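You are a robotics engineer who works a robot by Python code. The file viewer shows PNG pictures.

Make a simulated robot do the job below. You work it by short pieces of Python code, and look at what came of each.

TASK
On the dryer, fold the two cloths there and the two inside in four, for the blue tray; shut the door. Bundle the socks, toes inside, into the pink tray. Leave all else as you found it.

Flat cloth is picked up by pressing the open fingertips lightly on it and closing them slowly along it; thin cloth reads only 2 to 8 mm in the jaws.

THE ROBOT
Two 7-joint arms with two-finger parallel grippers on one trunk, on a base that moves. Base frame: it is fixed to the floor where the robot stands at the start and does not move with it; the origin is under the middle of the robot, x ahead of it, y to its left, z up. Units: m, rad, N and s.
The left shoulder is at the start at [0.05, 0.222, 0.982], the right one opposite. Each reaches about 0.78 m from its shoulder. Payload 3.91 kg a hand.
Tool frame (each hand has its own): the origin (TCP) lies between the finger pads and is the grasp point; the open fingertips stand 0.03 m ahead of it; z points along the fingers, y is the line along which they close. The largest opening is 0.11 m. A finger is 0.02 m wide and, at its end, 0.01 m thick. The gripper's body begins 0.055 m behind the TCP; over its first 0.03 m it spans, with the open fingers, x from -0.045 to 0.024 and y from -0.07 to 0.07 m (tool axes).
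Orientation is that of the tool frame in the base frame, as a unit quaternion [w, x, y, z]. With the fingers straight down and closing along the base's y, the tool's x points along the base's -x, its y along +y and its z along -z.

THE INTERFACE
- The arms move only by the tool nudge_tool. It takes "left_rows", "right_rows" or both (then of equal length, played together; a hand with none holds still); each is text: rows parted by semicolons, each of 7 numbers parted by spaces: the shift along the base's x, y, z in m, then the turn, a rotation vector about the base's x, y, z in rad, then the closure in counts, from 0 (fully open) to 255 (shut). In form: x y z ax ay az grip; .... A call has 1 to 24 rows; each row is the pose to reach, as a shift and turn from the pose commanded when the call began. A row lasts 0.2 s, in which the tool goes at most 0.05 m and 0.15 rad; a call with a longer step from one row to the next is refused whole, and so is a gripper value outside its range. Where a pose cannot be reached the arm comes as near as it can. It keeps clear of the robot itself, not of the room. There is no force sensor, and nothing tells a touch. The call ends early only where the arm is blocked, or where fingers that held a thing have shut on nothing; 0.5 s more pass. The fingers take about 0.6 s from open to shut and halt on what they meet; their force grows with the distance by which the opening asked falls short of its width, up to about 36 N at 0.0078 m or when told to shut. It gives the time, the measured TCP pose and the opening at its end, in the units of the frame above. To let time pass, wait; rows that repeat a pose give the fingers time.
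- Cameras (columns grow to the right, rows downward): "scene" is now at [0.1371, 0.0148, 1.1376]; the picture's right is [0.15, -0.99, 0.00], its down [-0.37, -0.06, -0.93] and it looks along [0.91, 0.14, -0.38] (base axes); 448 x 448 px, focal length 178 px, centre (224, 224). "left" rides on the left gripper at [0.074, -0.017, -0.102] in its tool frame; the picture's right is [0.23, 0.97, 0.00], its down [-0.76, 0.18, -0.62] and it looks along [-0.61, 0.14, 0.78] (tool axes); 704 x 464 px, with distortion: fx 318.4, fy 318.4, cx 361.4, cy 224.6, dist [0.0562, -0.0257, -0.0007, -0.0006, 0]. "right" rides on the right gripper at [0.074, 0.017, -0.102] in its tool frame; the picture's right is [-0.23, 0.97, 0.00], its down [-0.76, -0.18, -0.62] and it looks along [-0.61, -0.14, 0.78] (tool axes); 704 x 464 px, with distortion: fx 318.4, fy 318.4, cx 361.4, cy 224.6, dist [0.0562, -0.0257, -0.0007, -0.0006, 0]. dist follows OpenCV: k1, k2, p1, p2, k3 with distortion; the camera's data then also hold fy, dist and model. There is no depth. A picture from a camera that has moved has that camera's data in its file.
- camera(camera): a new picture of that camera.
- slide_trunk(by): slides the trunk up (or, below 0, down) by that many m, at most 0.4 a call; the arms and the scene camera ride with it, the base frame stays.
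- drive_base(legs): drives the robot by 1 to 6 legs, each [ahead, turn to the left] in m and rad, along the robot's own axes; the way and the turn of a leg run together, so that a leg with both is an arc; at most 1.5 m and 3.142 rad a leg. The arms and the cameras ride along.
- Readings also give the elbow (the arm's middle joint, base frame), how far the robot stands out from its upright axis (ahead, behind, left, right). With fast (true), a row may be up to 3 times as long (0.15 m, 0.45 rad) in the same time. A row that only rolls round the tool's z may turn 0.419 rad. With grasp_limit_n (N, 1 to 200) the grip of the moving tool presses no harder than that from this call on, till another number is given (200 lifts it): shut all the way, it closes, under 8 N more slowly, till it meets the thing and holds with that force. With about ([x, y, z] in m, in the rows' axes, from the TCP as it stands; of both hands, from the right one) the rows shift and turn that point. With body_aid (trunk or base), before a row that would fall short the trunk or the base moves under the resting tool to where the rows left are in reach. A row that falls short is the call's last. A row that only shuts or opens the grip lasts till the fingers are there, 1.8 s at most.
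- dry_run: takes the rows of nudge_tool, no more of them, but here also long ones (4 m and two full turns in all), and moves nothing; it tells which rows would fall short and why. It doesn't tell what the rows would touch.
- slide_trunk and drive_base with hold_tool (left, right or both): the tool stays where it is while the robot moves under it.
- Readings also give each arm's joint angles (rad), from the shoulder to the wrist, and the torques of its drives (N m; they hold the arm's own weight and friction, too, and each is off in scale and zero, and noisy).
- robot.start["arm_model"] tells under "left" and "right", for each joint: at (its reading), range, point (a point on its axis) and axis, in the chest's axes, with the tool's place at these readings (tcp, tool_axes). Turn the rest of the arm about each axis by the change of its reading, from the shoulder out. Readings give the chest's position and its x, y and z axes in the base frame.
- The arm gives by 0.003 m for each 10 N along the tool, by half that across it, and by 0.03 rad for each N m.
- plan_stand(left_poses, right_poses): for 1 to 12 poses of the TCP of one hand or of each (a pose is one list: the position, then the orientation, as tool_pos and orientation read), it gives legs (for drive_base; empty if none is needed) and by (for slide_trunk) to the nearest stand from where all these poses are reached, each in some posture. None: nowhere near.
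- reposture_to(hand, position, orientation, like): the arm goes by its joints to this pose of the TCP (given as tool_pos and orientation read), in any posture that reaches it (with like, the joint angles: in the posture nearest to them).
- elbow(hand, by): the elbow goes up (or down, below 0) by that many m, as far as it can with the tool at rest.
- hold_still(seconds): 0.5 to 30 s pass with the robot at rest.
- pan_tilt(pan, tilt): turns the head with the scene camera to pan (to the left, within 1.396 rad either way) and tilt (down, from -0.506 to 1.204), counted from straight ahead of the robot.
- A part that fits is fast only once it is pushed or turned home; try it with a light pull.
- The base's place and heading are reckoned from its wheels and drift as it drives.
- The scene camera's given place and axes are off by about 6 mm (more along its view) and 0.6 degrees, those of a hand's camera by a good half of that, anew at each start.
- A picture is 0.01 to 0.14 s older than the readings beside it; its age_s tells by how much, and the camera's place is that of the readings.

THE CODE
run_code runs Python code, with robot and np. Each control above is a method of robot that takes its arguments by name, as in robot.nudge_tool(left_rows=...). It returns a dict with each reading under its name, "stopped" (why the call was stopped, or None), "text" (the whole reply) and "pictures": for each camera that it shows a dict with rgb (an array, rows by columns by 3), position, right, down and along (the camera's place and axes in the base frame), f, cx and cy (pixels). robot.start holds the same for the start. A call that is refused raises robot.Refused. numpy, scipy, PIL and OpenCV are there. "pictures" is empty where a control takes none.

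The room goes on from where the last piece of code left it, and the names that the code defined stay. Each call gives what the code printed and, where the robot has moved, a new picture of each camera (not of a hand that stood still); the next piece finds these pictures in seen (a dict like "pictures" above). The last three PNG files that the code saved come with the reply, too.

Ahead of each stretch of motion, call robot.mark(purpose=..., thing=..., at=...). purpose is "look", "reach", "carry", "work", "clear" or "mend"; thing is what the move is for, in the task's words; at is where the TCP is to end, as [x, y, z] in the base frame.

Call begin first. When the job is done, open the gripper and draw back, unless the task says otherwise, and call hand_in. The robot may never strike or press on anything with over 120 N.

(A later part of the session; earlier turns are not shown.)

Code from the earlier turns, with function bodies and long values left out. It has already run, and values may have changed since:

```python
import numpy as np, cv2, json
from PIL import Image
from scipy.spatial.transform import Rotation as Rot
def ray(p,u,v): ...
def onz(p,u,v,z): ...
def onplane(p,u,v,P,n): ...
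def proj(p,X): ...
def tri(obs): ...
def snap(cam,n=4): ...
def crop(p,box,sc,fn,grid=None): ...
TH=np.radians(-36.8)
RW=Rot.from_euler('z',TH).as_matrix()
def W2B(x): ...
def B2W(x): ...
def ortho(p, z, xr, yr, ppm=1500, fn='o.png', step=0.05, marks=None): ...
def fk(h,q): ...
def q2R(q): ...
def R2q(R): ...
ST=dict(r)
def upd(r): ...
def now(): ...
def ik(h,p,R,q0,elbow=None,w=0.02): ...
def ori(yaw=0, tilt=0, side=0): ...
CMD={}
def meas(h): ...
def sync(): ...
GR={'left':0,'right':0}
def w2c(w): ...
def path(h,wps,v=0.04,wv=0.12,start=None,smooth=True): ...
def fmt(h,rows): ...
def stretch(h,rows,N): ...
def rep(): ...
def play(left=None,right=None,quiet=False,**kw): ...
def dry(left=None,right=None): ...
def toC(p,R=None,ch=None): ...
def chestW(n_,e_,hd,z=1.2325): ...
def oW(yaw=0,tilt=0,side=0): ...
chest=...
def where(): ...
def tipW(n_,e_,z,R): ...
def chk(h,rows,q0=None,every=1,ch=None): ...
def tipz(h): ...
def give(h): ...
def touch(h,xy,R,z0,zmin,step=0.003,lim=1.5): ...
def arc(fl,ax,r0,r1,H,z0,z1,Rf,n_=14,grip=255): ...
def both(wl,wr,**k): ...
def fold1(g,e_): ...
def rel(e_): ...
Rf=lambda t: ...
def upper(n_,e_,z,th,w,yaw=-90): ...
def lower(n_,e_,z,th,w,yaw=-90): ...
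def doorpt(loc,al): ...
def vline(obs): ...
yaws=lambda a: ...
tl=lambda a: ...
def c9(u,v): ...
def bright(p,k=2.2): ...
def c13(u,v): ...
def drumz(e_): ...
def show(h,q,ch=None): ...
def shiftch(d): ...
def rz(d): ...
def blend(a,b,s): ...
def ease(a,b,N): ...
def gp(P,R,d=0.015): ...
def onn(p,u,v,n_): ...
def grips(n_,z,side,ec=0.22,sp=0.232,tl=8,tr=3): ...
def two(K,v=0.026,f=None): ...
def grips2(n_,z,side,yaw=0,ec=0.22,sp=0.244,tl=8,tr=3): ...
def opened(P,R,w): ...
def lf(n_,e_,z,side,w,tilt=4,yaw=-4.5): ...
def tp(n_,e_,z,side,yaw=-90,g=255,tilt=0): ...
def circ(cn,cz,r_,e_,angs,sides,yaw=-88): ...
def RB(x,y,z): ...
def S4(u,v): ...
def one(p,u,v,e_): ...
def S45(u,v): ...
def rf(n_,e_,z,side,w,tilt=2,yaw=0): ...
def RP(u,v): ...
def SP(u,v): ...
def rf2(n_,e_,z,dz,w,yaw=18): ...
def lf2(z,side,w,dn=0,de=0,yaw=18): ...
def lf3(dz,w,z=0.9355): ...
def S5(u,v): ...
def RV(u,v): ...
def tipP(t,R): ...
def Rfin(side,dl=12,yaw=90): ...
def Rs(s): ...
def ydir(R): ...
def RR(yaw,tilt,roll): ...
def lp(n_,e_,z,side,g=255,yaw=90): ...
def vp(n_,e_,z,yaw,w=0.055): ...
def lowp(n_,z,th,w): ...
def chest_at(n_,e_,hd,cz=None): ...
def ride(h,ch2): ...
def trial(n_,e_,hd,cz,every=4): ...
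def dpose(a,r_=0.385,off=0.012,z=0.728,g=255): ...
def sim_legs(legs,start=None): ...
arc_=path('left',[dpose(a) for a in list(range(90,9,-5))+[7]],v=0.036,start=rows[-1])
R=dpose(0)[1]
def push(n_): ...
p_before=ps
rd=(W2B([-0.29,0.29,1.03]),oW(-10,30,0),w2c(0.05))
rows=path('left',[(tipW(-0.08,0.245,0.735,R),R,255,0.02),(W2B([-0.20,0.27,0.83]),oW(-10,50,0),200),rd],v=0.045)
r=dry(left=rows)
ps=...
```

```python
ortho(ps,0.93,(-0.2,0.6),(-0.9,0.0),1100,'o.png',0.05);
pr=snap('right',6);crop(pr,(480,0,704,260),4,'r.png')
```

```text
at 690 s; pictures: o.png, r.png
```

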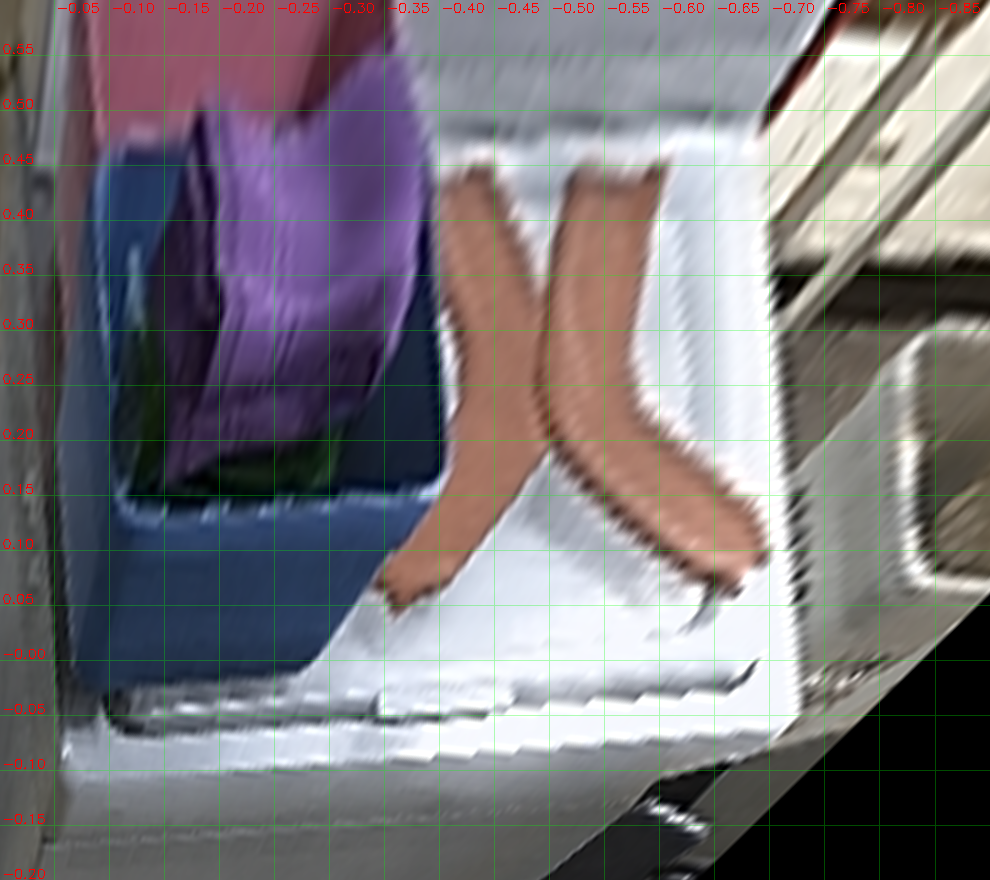

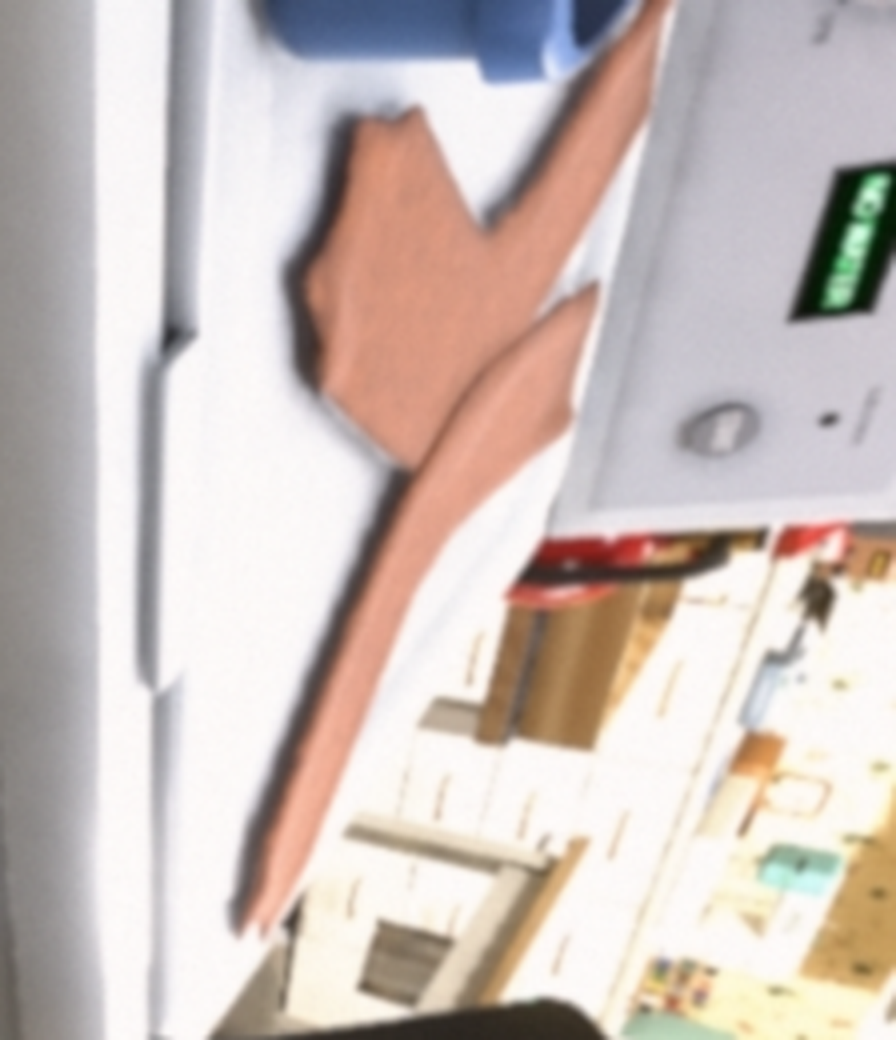

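```python
print(B2W([0,0,0]),np.degrees(-TH))
p0=robot.start['pictures']
Image.fromarray(p0['scene']['rgb']).resize((896,896)).save('s.png')
Image.fromarray(p0['right']['rgb']).save('r.png')
Image.fromarray(pr['rgb']).save('r2.png')
print(robot.start['stands out'])
sim_legs([[0.0,-0.6],[0.20,-0.55],[0.2,0.0],[0.27,1.3]]);
```

```text
[-0.9491 -0.2254  0.    ] 36.800000000000004
[0.58, 0.29, 0.41, 0.48]
-0.727 0.11 -40.4
-0.617 -0.054 -71.9
-0.555 -0.244 -71.9
-0.349 -0.388 2.5
at 690 s; pictures: s.png, r.png, r2.png
```

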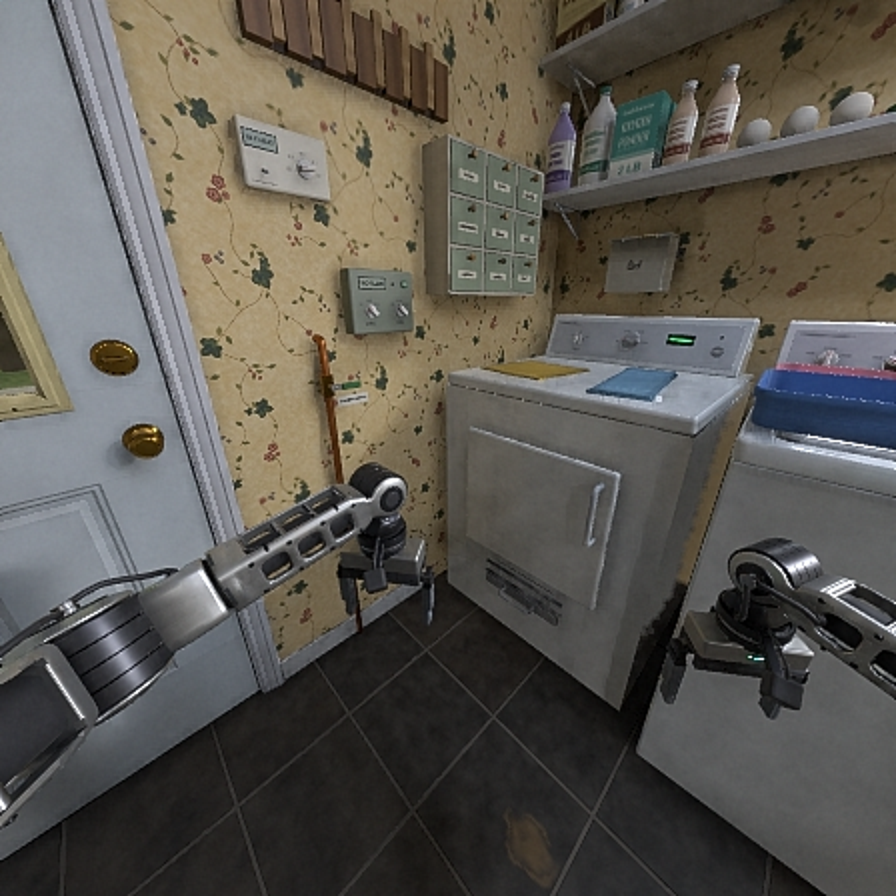

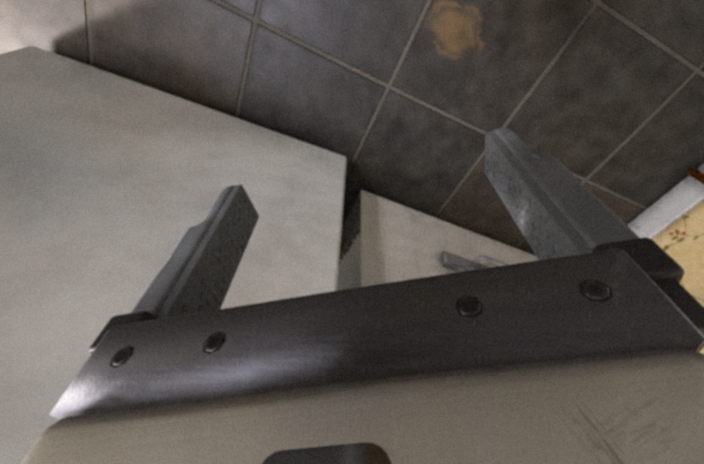

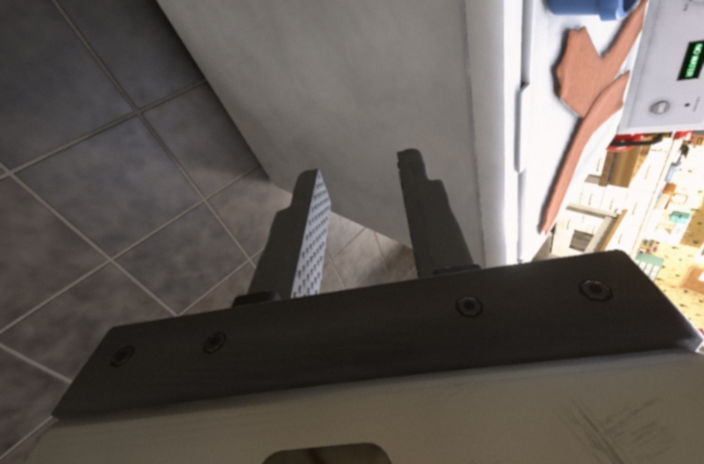

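```python
legs=[[0.0,-1.2],[0.385,0.0],[0.255,1.35]]
sim_legs(legs)
robot.mark(purpose='reach',thing='socks',at=[float(v) for v in W2B([0.08,-0.66,0.96])])
r=upd(robot.slide_trunk(by=0.16));print(r['stopped']);sync()
r=upd(robot.drive_base(legs=legs));print(r['stopped']);sync();rep();where()
ps=snap('scene',8)
ortho(ps,0.93,(-0.15,0.55),(-0.82,-0.12),1400,'o.png',0.05);
```

```text
-0.727 0.11 -74.8
-0.626 -0.262 -74.8
-0.436 -0.401 2.5
None
None
left W [-0.0341 -0.1628  1.1489] err(mm) [0. 0. 0.] rot [0. 0. 0.] w 0.05 elb [-0.256  0.078  1.212] 
   q [1.337, 1.059, -1.005, 2.269, 1.246, -1.67, 1.026] tau [9.45, 0.36, 5.16, -0.01, -0.51, 0.09, -0.1]
right W [-0.0343 -0.7054  1.1292] err(mm) [0. 0. 0.] rot [0. 0. 0.] w 0.0343 elb [-0.372 -0.922  1.234] 
   q [1.855, 1.655, -1.731, 2.456, -2.061, 1.105, -0.707] tau [2.82, -1.48, 4.35, 0.14, -0.44, -0.64, 0.13]
base [-0.4416 -0.404   0.    ] 2.8236027487421853 chest z 1.2388
at 701 s; pictures: scene, right, left, o.png
```

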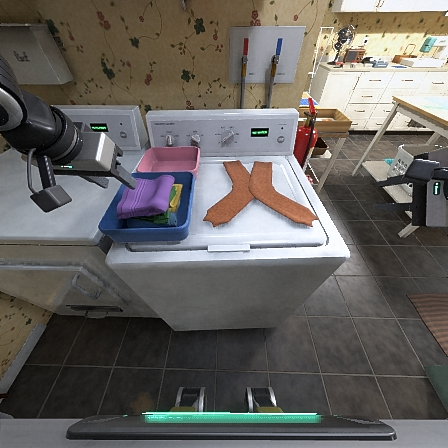

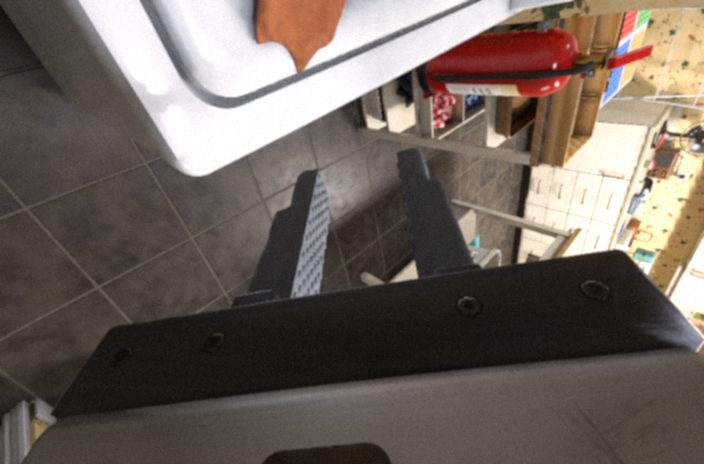

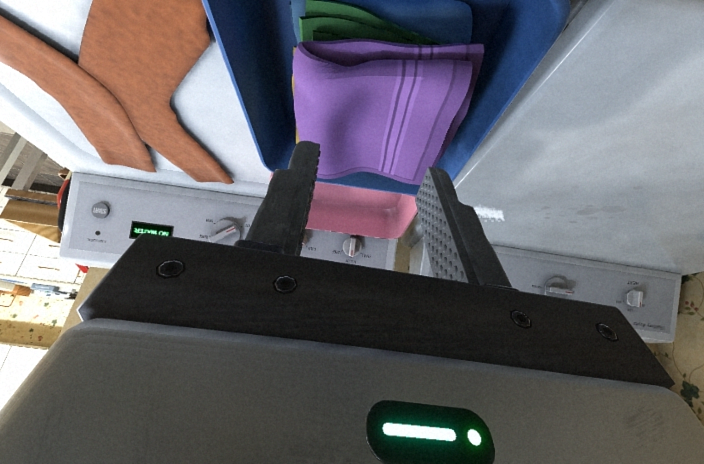

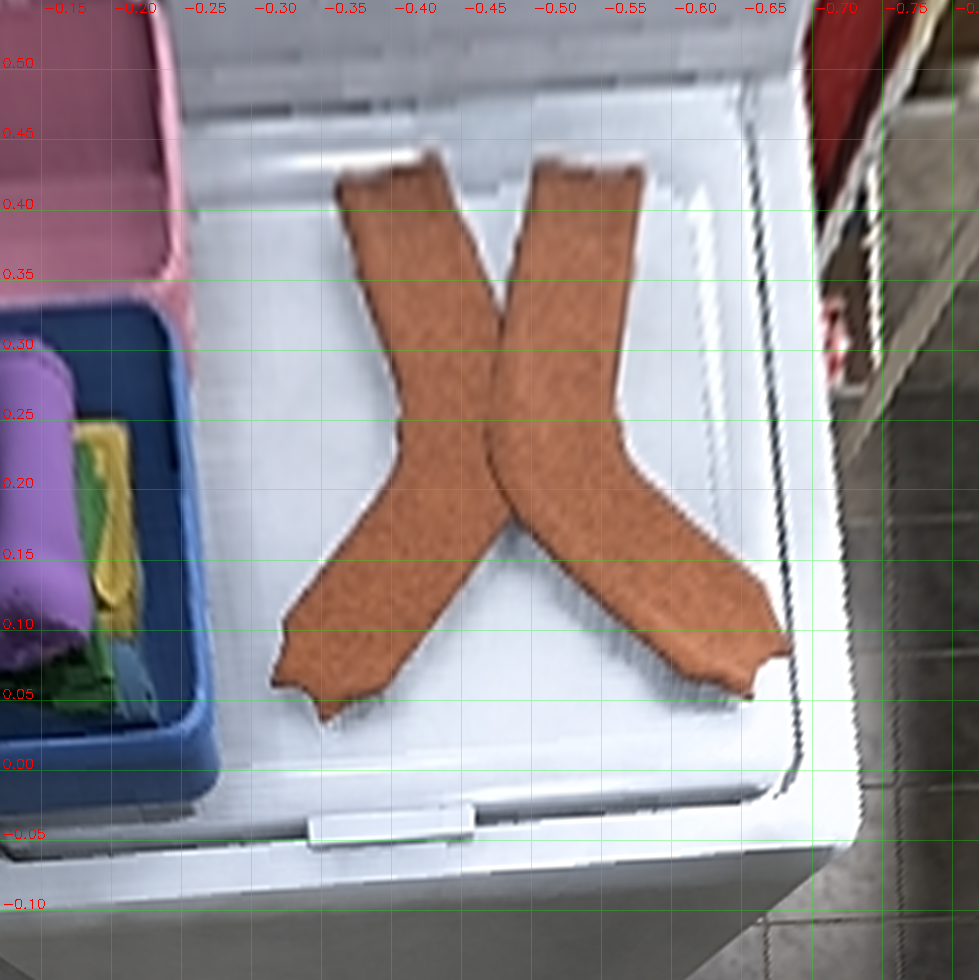

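```python
pl=snap('left',6);pr=snap('right',6)
crop(ps,(190,150,360,270),6,'s.png')
crop(pl,(0,0,280,210),3.6,'l.png')
crop(pr,(120,0,420,190),3.4,'r.png')
```

```text
at 701 s; pictures: s.png, l.png, r.png
```

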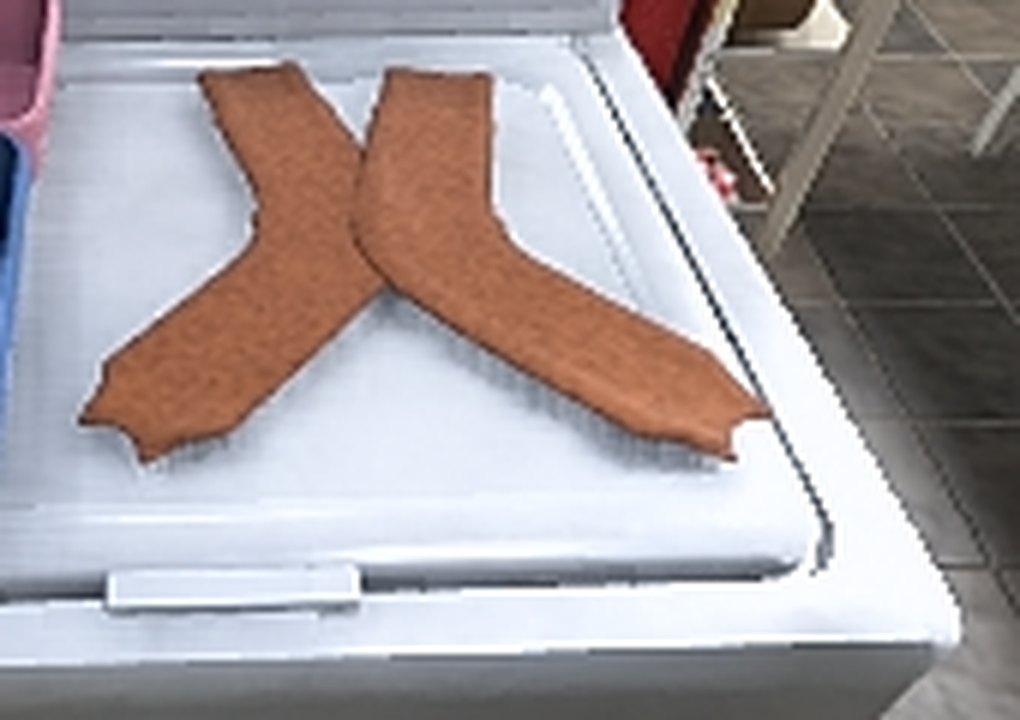

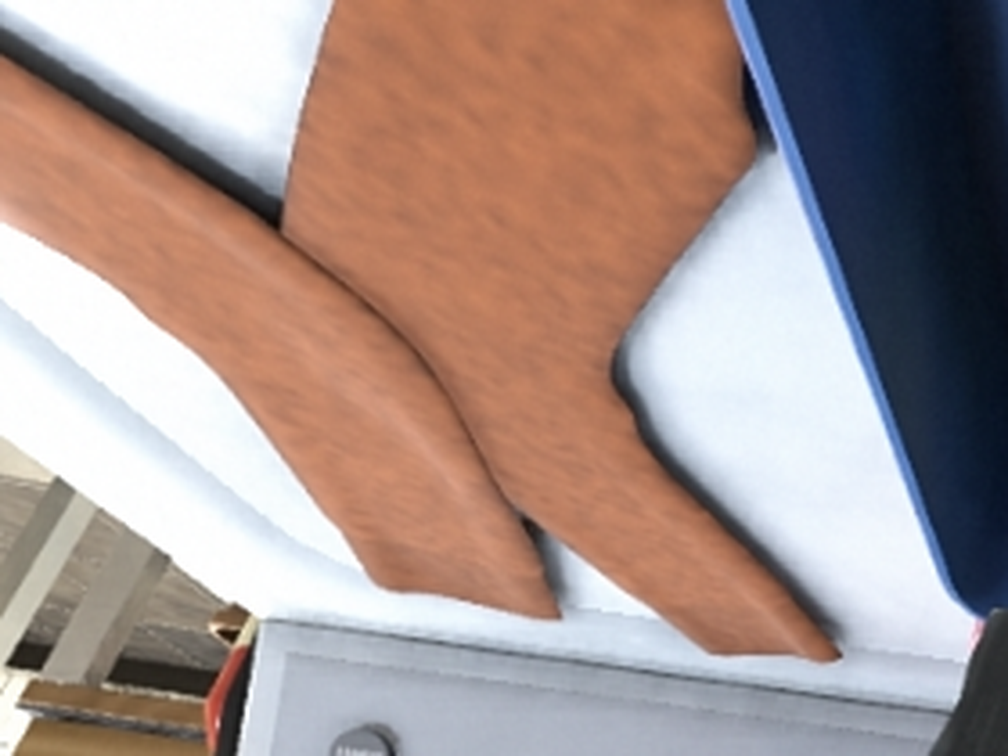

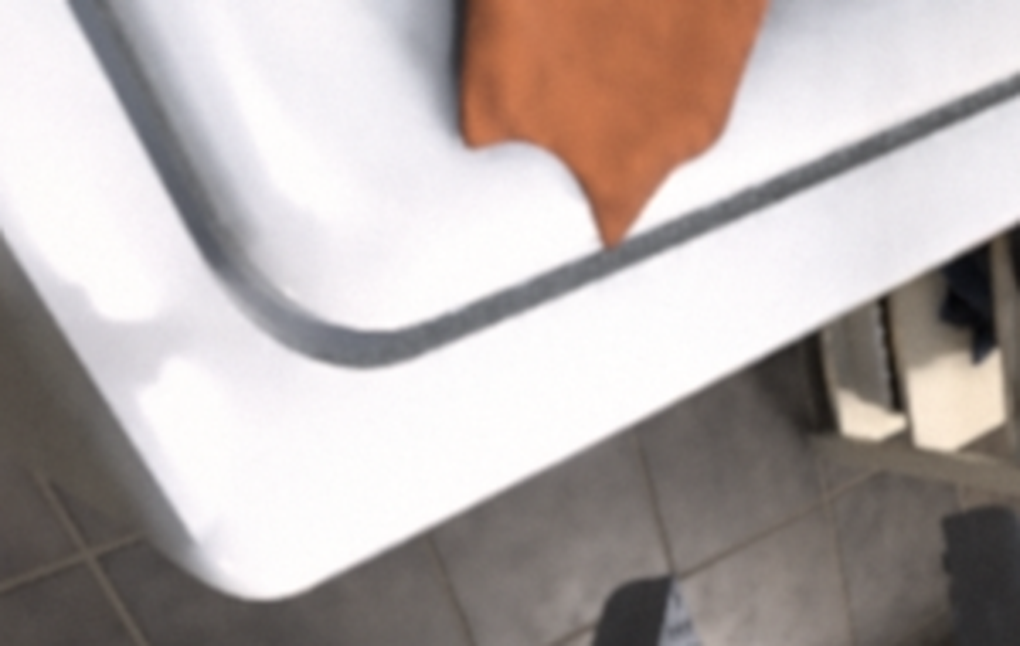

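```python
S=lambda x,y:(ps,190+x/6,150+y/6)
L=lambda x,y:(pl,x/3.6,y/3.6)
Rr_=lambda x,y:(pr,120+x/3.4,y/3.4)
for nm,a,b in [('B toe near',S(738,460),Rr_(470,150)),('B toe far',S(773,413),Rr_(612,250)),('B instep taper',S(712,352),Rr_(722,140)),('washer corner',S(957,635),Rr_(255,598)),('lid corner',S(812,562),Rr_(335,322)),
  ('A cuff L',S(197,76),L(843,659)),('A cuff R',S(295,62),L(708,654)),('B cuff L',S(386,70),L(562,619)),('B cuff R',S(492,75),L(378,585)),('cross',S(390,290),L(282,230)),('A instep',S(252,250),L(612,365)),('A toe taper',S(105,362),L(755,158))]:
    X,er=tri([a,b]);print(nm,B2W(X).round(3),np.round(er[0],4))
```

```text
B toe near [ 0.045 -0.653  0.939] 0.0011
B toe far [ 0.078 -0.681  0.938] 0.0002
B instep taper [ 0.126 -0.663  0.935] 0.0004
washer corner [-0.039 -0.74   0.914] 0.0015
lid corner [ 0.005 -0.686  0.912] 0.0047
A cuff L [ 0.44  -0.357  0.919] 0.0018
A cuff R [ 0.466 -0.433  0.918] 0.0019
B cuff L [ 0.458 -0.504  0.917] 0.0015
B cuff R [ 0.445 -0.584  0.922] 0.0017
cross [ 0.2   -0.491  0.914] 0.0028
A instep [ 0.239 -0.404  0.911] 0.0024
A toe taper [ 0.121 -0.321  0.919] 0.0017
at 701 s; pictures: none, as the robot has not moved
```

```python
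uB=np.array([np.cos(np.radians(45)),np.sin(np.radians(45))])
hornsB=np.array([0.0615,-0.667])
cB=hornsB+0.021*uB
Rp=oW(-225,0,-3)
K=[(W2B([0.03,-0.68,1.09]),oW(-150,0,20),w2c(0.05)),(tipW(*cB,0.975,Rp),Rp,w2c(0.056))]
rows=path('right',K,v=0.035,wv=0.14)
chk('right',rows,every=4)
r=dry(right=rows)
if 'every row' in r['text']:
    robot.mark(purpose='reach',thing='right sock',at=[float(v) for v in tipW(*cB,0.925,Rp)])
    play(right=rows)
    pr2=snap('right',6);Image.fromarray(pr2['rgb']).resize((1056,696)).save('r.png')
```

```text
0 [-0.027 -0.703  1.125] [ 1.85  1.56 -1.73  2.43 -2.09  1.21 -0.52] err 0.0000 0.000 elb [-0.34 -0.92  1.24]
4 [ 0.001 -0.691  1.107] [ 1.83  1.21 -1.74  2.22 -2.    1.53  0.05] err 0.0000 0.000 elb [-0.25 -0.89  1.27]
8 [ 0.03 -0.68  1.09] [ 1.77  0.95 -1.73  1.87 -1.78  1.69  0.41] err 0.0000 0.000 elb [-0.19 -0.85  1.27]
12 [ 0.048 -0.669  1.056] [ 1.67  0.89 -1.7   1.7  -1.69  1.62  0.85] err 0.0000 0.000 elb [-0.17 -0.83  1.26]
16 [ 0.066 -0.659  1.022] [ 1.57  0.87 -1.66  1.56 -1.62  1.49  1.27] err 0.0000 0.000 elb [-0.16 -0.83  1.24]
18 [ 0.075 -0.653  1.005] [ 1.52  0.87 -1.64  1.51 -1.59  1.41  1.48] err 0.0000 0.000 elb [-0.16 -0.83  1.23]
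every row is in reach
left W [-0.0339 -0.1626  1.1489] err(mm) [0.2 0.1 0. ] rot [0. 0. 0.] w 0.05 elb [-0.255  0.078  1.21 ] 
   q [1.344, 1.058, -1.0, 2.265, 1.253, -1.676, 1.025] tau [8.86, 0.73, 5.23, -0.4, -0.57, 0.11, -0.06]
right W [ 0.0755 -0.653   1.0051] err(mm) [0.3 0.3 0.1] rot [ 0.1 -0.2  0.1] w 0.0564 elb [-0.164 -0.829  1.226] 
   q [1.529, 0.869, -1.642, 1.517, -1.585, 1.408, 1.48] tau [8.71, 0.62, 4.93, 0.8, -0.12, -0.03, 0.16]
at 705 s; pictures: scene, right, r.png
```

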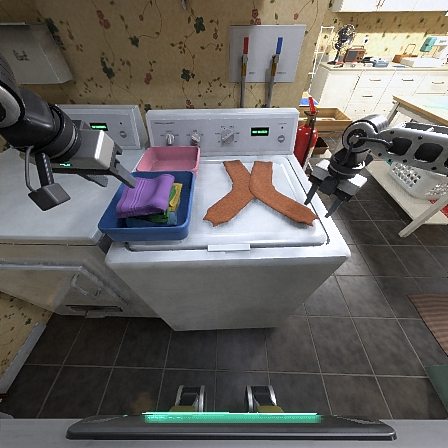

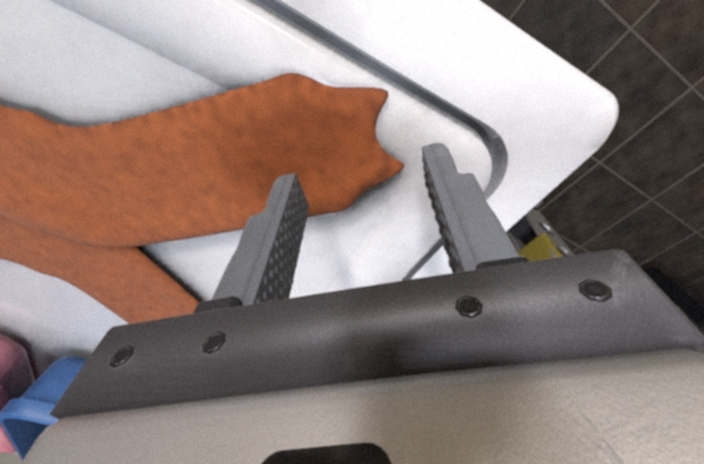

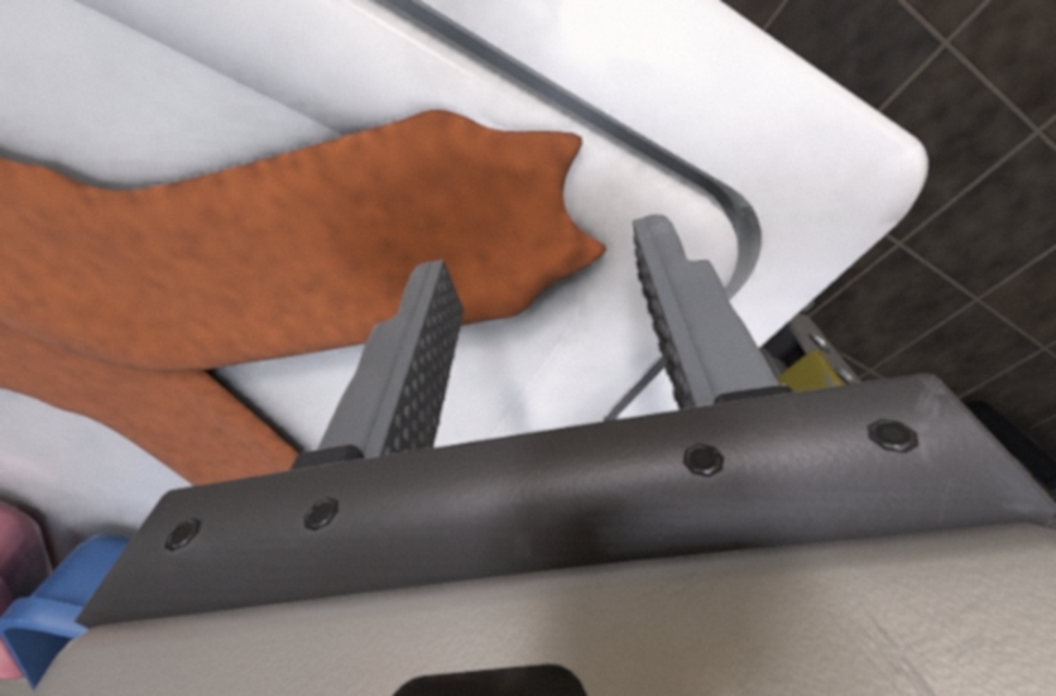

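```python
R2=lambda x,y:(pr2,x/1.5,y/1.5)
for nm,obs in [('horn near',[Rr_(470,150),R2(606,250)]),('horn far',[Rr_(612,250),R2(582,137)]),('instep taper',[Rr_(722,140),R2(438,110)]),('washer corner',[Rr_(255,598),R2(927,160)]),('gap corner',[Rr_(335,362),R2(760,225)]),
   ('cross',[S(390,290),R2(210,369)]),('cross',[L(282,230),R2(210,369)]),('sole taper',[S(637,434),R2(520,315)]),('instep',[S(512,243),R2(130,187)])]:
    X,er=tri(obs);print(nm,B2W(X).round(4),np.round(er[0],4))
ortho(pr2,0.935,(-0.08,0.24),(-0.78,-0.46),3000,'o.png',0.02);
```

```text
horn near [ 0.048  -0.6517  0.9356] 0.001
horn far [ 0.0806 -0.6811  0.9352] 0.0006
instep taper [ 0.1254 -0.6625  0.9359] 0.0009
washer corner [-0.0375 -0.7381  0.9133] 0.0007
gap corner [ 0.0008 -0.689   0.9257] 0.0004
cross [ 0.1723 -0.4861  0.935 ] 0.0007
cross [ 0.1787 -0.4736  0.9301] 0.0042
sole taper [ 0.0607 -0.6058  0.9376] 0.0009
instep [ 0.2178 -0.5663  0.9323] 0.0034
at 705 s; pictures: o.png
```

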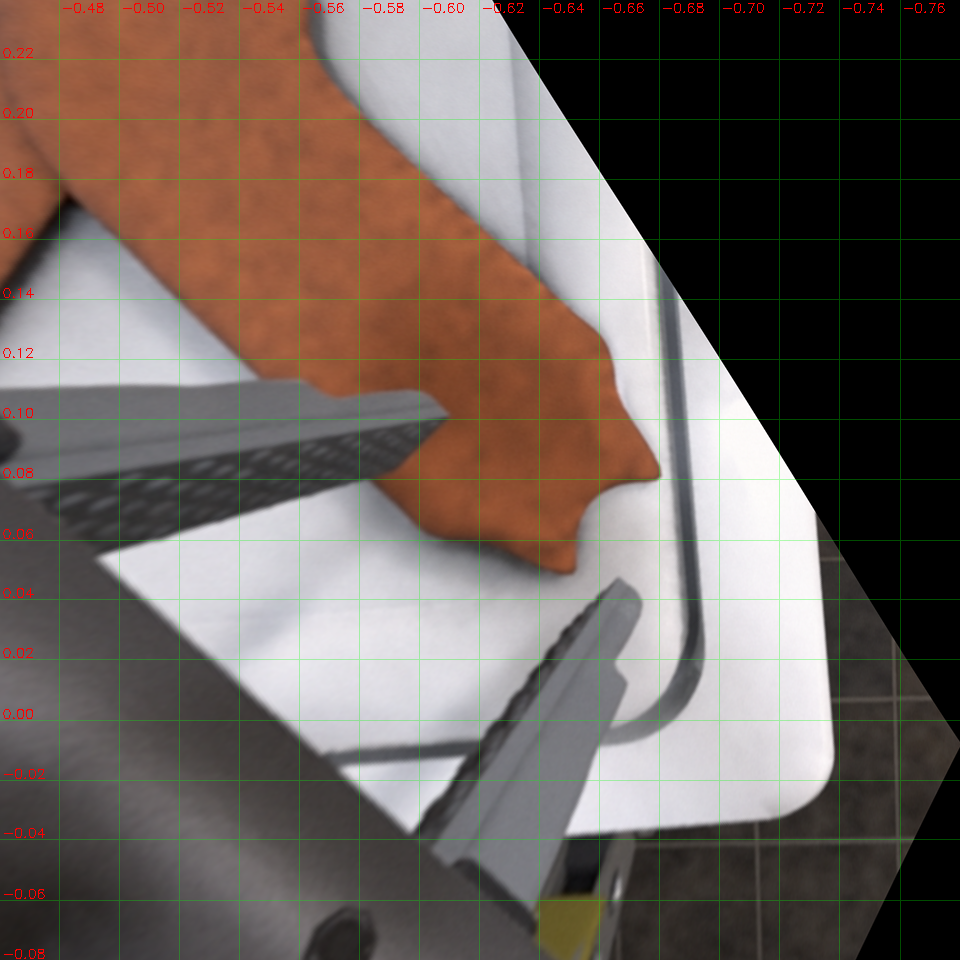

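```python
hornsB=np.array([0.0643,-0.6664]);cB=hornsB+0.025*uB
z=touch('right',cB,Rp,0.940,0.925,step=0.003,lim=1.3)
pr=snap('right',4);crop(pr,(200,60,520,280),3,'r.png')
```

```text
cmd 0.9400 tip 0.9399 give -0.1 [8.66, 1.4, 4.88, 0.95, -0.13, -0.2, 0.16] [ 0.  -0.   0.2]
cmd 0.9370 tip 0.9367 give -0.3 [8.78, 0.62, 4.88, 0.53, -0.11, -0.2, 0.13] [ 0.  -0.   0.1]
cmd 0.9340 tip 0.9344 give 0.4 [8.57, 0.61, 4.86, 0.4, -0.09, -0.19, 0.11] [ 0.  -0.   0.2]
cmd 0.9310 tip 0.9315 give 0.5 [8.46, 1.06, 4.73, 0.44, -0.09, -0.17, 0.13] [-0.1 -0.1  0.2]
cmd 0.9280 tip 0.9315 give 3.5 [6.97, 0.49, 4.0, 0.21, -0.14, -0.3, 0.1] [-0.1 -0.   0.1]
at 708 s; pictures: scene, right, r.png
```

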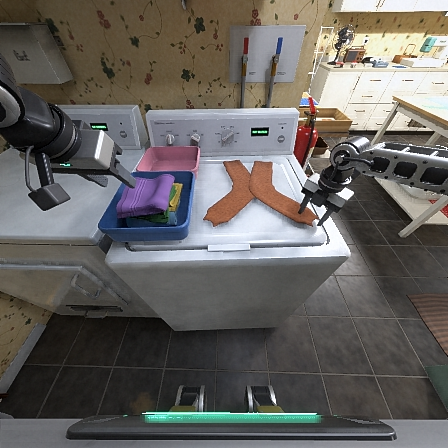

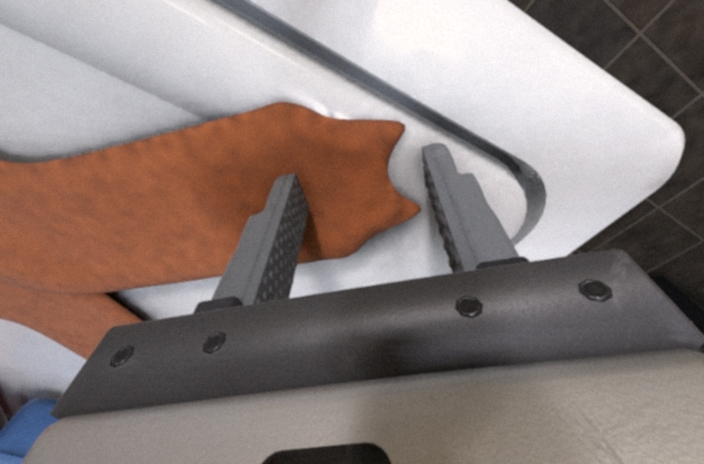

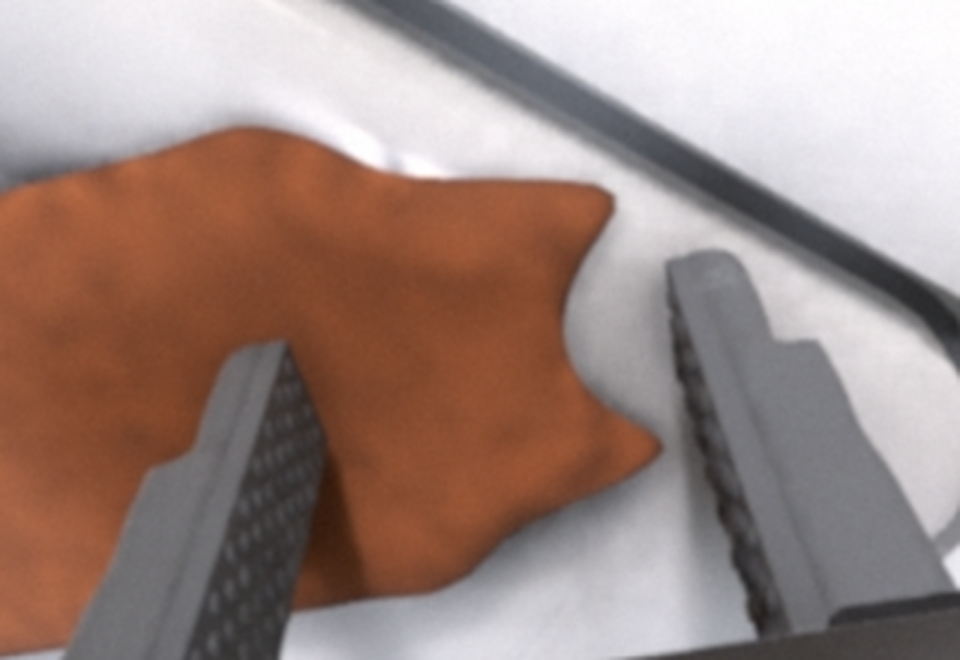

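```python
R1=oW(-225,0,-2)
rows=path('right',[(tipW(*cB,0.9298,Rp),Rp,w2c(0.056)),(tipW(*cB,0.9292,R1),R1,255,0.04,10),(None,None,255,0.04,1)])
play(right=rows)
pr=snap('right',4);crop(pr,(200,60,520,280),3,'r.png')
```

```text
left W [-0.0343 -0.1624  1.1489] err(mm) [-0.2  0.4  0. ] rot [0. 0. 0.] w 0.05 elb [-0.255  0.078  1.21 ] 
   q [1.344, 1.058, -1.0, 2.265, 1.253, -1.676, 1.025] tau [9.59, 0.29, 5.17, -0.19, -0.5, 0.09, -0.11]
right W [ 0.0816 -0.6492  0.9616] err(mm) [0.4 0.3 2.4] rot [-0.1 -0.3 -0. ] w 0.0032 elb [-0.156 -0.817  1.207] 
   q [1.449, 0.817, -1.665, 1.443, -1.63, 1.339, 1.468] tau [7.65, 0.63, 3.81, 0.53, -0.03, 0.01, 0.14]
at 710 s; pictures: scene, right, r.png
```

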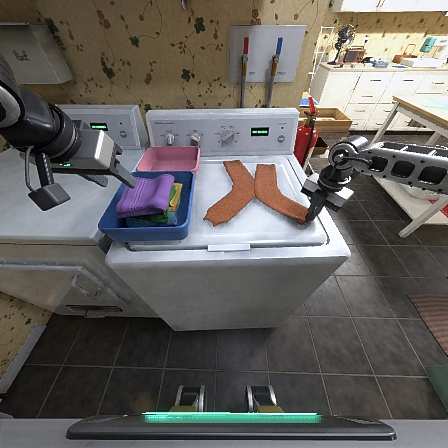

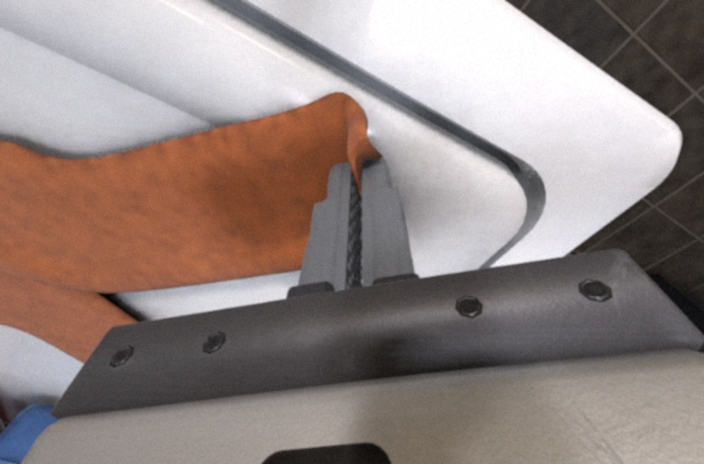

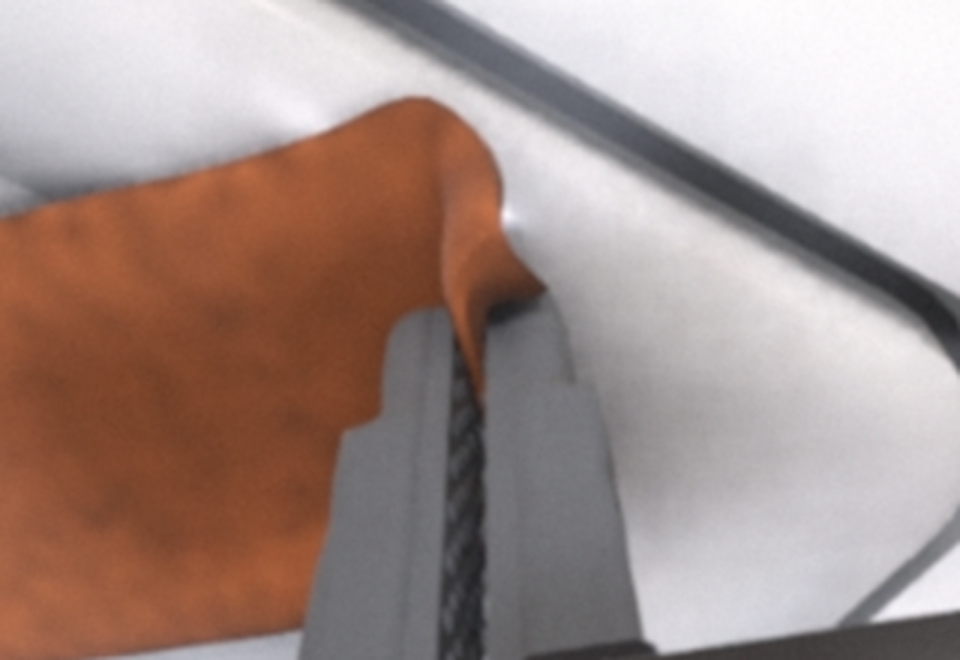

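```python
def lean(yaw,beta,az):
    ax=np.array([np.sin(np.radians(az)),-np.cos(np.radians(az)),0])
    return RW@Rot.from_rotvec(ax*np.radians(beta)).as_matrix()@ori(yaw,0,0)
print(lean(-55,50,35)[:,2]@RW, np.abs(lean(-55,50,35)-oW(-55,0,50)).max())
c,Rc=chest();print('shoulders',B2W(c+Rc@[0.05,0.2222,0]),B2W(c+Rc@[0.05,-0.2222,0]))
for n_,e_ in [(0.22,-0.42),(0.25,-0.40),(0.28,-0.38),(0.30,-0.40)]:
    for b in (55,70):
        R=lean(-50,b,40);q,ep,e2,pts=ik('right',*toC(tipW(n_,e_,1.305,R),R,(c,Rc)),np.array([2.1,0.7,-1.8,1.0,-1.8,1.0,-1.2]),w=0.01)
        print(n_,e_,b,q.round(2),round(ep,4),round(e2,3))
# quasi-static trailer model of sock A
def sockpts(toe,phi,sg=1,Lf=0.213,Ll=0.21):
    u=np.array([np.cos(np.radians(phi)),np.sin(np.radians(phi))]);v=np.array([np.cos(np.radians(phi+sg*50)),np.sin(np.radians(phi+sg*50))])
    P=[]
    for s in np.linspace(0.01,Lf,12):
        for w in (-0.027,0,0.027): P.append(toe+u*s+w*np.array([-u[1],u[0]]))
    for s in np.linspace(0.01,Ll-0.005,12):
        for w in (-0.027,0,0.027): P.append(toe+u*Lf+v*s+w*np.array([-v[1],v[0]]))
    return np.array(P),toe+u*Lf,toe+u*Lf+v*Ll
from scipy.optimize import minimize_scalar
def trailer(pts,phi,d0=0.05):
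    out=[(np.array(pts[0]),phi)];p=np.array(pts[0],float)
    for t in pts[1:]:
        t=np.array(t);N=int(np.ceil(np.linalg.norm(t-p)/0.005));dp=(t-p)/N
        for i in range(N):
            u=np.array([np.cos(np.radians(phi)),np.sin(np.radians(phi))]);P,_,_=sockpts(p-d0*u,phi);rr=P-p
            f=lambda w:np.linalg.norm(dp+w*np.stack([-rr[:,1],rr[:,0]],1),axis=1).sum()
            w=minimize_scalar(f,bounds=(-0.1,0.1),method='bounded').x;phi+=np.degrees(w);p=p+dp;out.append((p.copy(),phi))
    u=np.array([np.cos(np.radians(phi)),np.sin(np.radians(phi))]);_,h,cu=sockpts(p-d0*u,phi)
    print('phi',round(phi,1),'toe',(p-d0*u).round(3),'heel',h.round(3),'cuff',cu.round(3));return out
o1=trailer([(0.09,-0.361),(0.05,-0.63)],-34.5)
o2=trailer([(0.09,-0.361),(0.03,-0.39),(0.02,-0.46),(0.04,-0.64)],-34.5)
```

```text
[ 0.6275  0.4394 -0.6428] 2.220446049250313e-16
shoulders [-0.4025 -0.1802  1.2358] [-0.3815 -0.6241  1.236 ]
0.22 -0.42 55 [ 1.95  0.44 -1.54  1.17 -1.44  0.92 -1.43] 0.0 0.0
0.22 -0.42 70 [ 1.91  0.59 -1.61  1.41 -1.66  0.57 -1.21] 0.0 0.0
0.25 -0.4 55 [ 1.91  0.3  -1.5   0.93 -1.42  0.94 -1.55] 0.0 0.0
0.25 -0.4 70 [ 1.86  0.46 -1.57  1.22 -1.59  0.58 -1.34] 0.0 0.0
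0.28 -0.38 55 [ 1.88  0.1  -1.43  0.57 -1.39  0.97 -1.74] 0.0 0.0
0.28 -0.38 70 [ 1.81  0.32 -1.5   0.98 -1.52  0.6  -1.51] 0.0 0.0
0.3 -0.4 55 [ 1.89 -0.06 -1.34  0.17 -1.33  1.04 -2.02] 0.0004 0.002
0.3 -0.4 70 [ 1.78  0.29 -1.42  0.85 -1.44  0.64 -1.7 ] 0.0 0.0
phi 25.5 toe [ 0.005 -0.652] heel [ 0.197 -0.56 ] cuff [ 0.25  -0.356]
phi 34.4 toe [-0.001 -0.668] heel [ 0.174 -0.548] cuff [ 0.195 -0.339]
at 710 s; pictures: none, as the robot has not moved
```

```python
def Rlay(beta,phi=31,dl=12.5):
    az=np.radians(phi+dl);ax=np.array([np.sin(az),-np.cos(az),0])
    return RW@Rot.from_rotvec(-ax*np.radians(90-beta)).as_matrix()@ori(phi-90,0,90)
print(Rlay(50)[:,2]@RW,Rlay(50)[:,1]@RW)
def T(t,R,g=255): return (tipW(*t,R),R,g)
KR=[(*T((0.088,-0.645,0.96),lean(-225,0,30)),0.015),T((0.115,-0.635,1.06),lean(-215,8,30)),T((0.16,-0.63,1.18),lean(-170,22,25)),T((0.20,-0.63,1.28),lean(-115,38,22)),T((0.235,-0.63,1.335),Rlay(52))]
rowsR=path('right',KR,v=0.03,wv=0.13)
chk('right',rowsR,every=5)
pA=np.array([0.09,-0.361])
RA=lean(-25,22,-45)
KL=[(W2B([0.02,-0.29,1.12]),lean(-15,24,-25),200),T((*pA,1.03),RA),(*T((*pA,0.955),RA),0.025)]
rowsL=path('left',KL,v=0.03)
chk('left',rowsL,every=3)
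st=(*CMD['left'],GR['left'])
rowsL=[st]*(len(rowsR)-len(rowsL))+rowsL
r=dry(left=rowsL,right=rowsR)
```

```text
[ 0.6915  0.3578 -0.6276] [0.4663 0.4425 0.766 ]
0 [ 0.083 -0.648  0.969] [ 1.47  0.8  -1.66  1.43 -1.62  1.37  1.46] err 0.0000 0.000 elb [-0.15 -0.81  1.21]
5 [ 0.106 -0.639  1.065] [ 1.62  0.79 -1.59  1.42 -1.56  1.49  1.33] err 0.0000 0.000 elb [-0.15 -0.81  1.25]
10 [ 0.133 -0.636  1.157] [ 1.75  0.78 -1.51  1.37 -1.56  1.51  0.81] err 0.0000 0.000 elb [-0.15 -0.81  1.28]
15 [ 0.158 -0.635  1.232] [ 1.84  0.75 -1.45  1.28 -1.57  1.49  0.19] err 0.0000 0.000 elb [-0.15 -0.8   1.3 ]
20 [ 0.179 -0.637  1.292] [ 1.9   0.74 -1.4   1.21 -1.59  1.41 -0.46] err 0.0000 0.000 elb [-0.15 -0.8   1.32]
25 [ 0.197 -0.639  1.326] [ 1.91  0.74 -1.35  1.18 -1.6   1.3  -1.09] err 0.0000 0.000 elb [-0.15 -0.8   1.32]
30 [ 0.214 -0.641  1.353] [ 1.89  0.72 -1.29  1.08 -1.54  1.2  -1.79] err 0.0000 0.000 elb [-0.15 -0.8   1.32]
0 [-0.023 -0.188  1.143] [ 1.35  0.96 -1.03  2.21  1.24 -1.68  1.02] err 0.0000 0.000 elb [-0.23  0.06  1.21]
3 [ 0.009 -0.265  1.126] [ 1.36  0.7  -1.1   2.02  1.23 -1.65  0.94] err 0.0000 0.000 elb [-0.18  0.01  1.19]
6 [ 0.051 -0.322  1.089] [ 1.33  0.51 -1.17  1.75  1.21 -1.53  0.75] err 0.0000 0.000 elb [-0.15 -0.04  1.18]
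9 [ 0.082 -0.353  1.033] [ 1.26  0.38 -1.22  1.52  1.18 -1.4   0.57] err 0.0000 0.000 elb [-0.14 -0.07  1.16]
11 [ 0.082 -0.353  0.983] [ 1.18  0.38 -1.27  1.49  1.12 -1.31  0.55] err 0.0000 0.000 elb [-0.14 -0.07  1.13]
every row is in reach
at 710 s; pictures: scene
```

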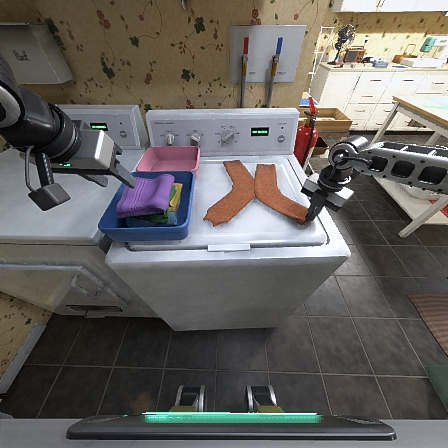

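```python
RA=lean(0,20,-72)
KL=[(W2B([0.02,-0.29,1.13]),lean(0,24,-35),200),T((*pA,1.04),RA),(*T((*pA,0.955),RA),0.025)]
rowsL=path('left',KL,v=0.03)
rowsL=[st]*(len(rowsR)-len(rowsL))+rowsL
robot.mark(purpose='carry',thing='right sock',at=[float(v) for v in rowsR[-1][0]])
play(left=rowsL,right=rowsR)
robot.hold_still(seconds=0.5)
ps=snap('scene',6);pl=snap('left',4);pr=snap('right',4)
crop(ps,(170,30,380,270),4.2,'s.png')
```

```text
left W [ 0.0864 -0.351   0.9832] err(mm) [-0.5  0.2  0. ] rot [ 0.2  0.  -0.2] w 0.0 elb [-0.139 -0.089  1.132] 
   q [1.162, 0.328, -1.175, 1.316, 1.274, -1.389, 0.829] tau [14.83, -0.72, 5.82, 2.7, -0.01, 0.1, -0.09]
right W [ 0.2142 -0.6409  1.3532] err(mm) [0.4 0.3 0.2] rot [ 0.  -0.3  0.2] w 0.003 elb [-0.152 -0.798  1.318] 
   q [1.89, 0.731, -1.293, 1.087, -1.532, 1.185, -1.787] tau [9.19, -1.81, 4.67, 0.72, 0.06, -0.86, 0.08]
at 719 s; pictures: scene, right, left, s.png
```

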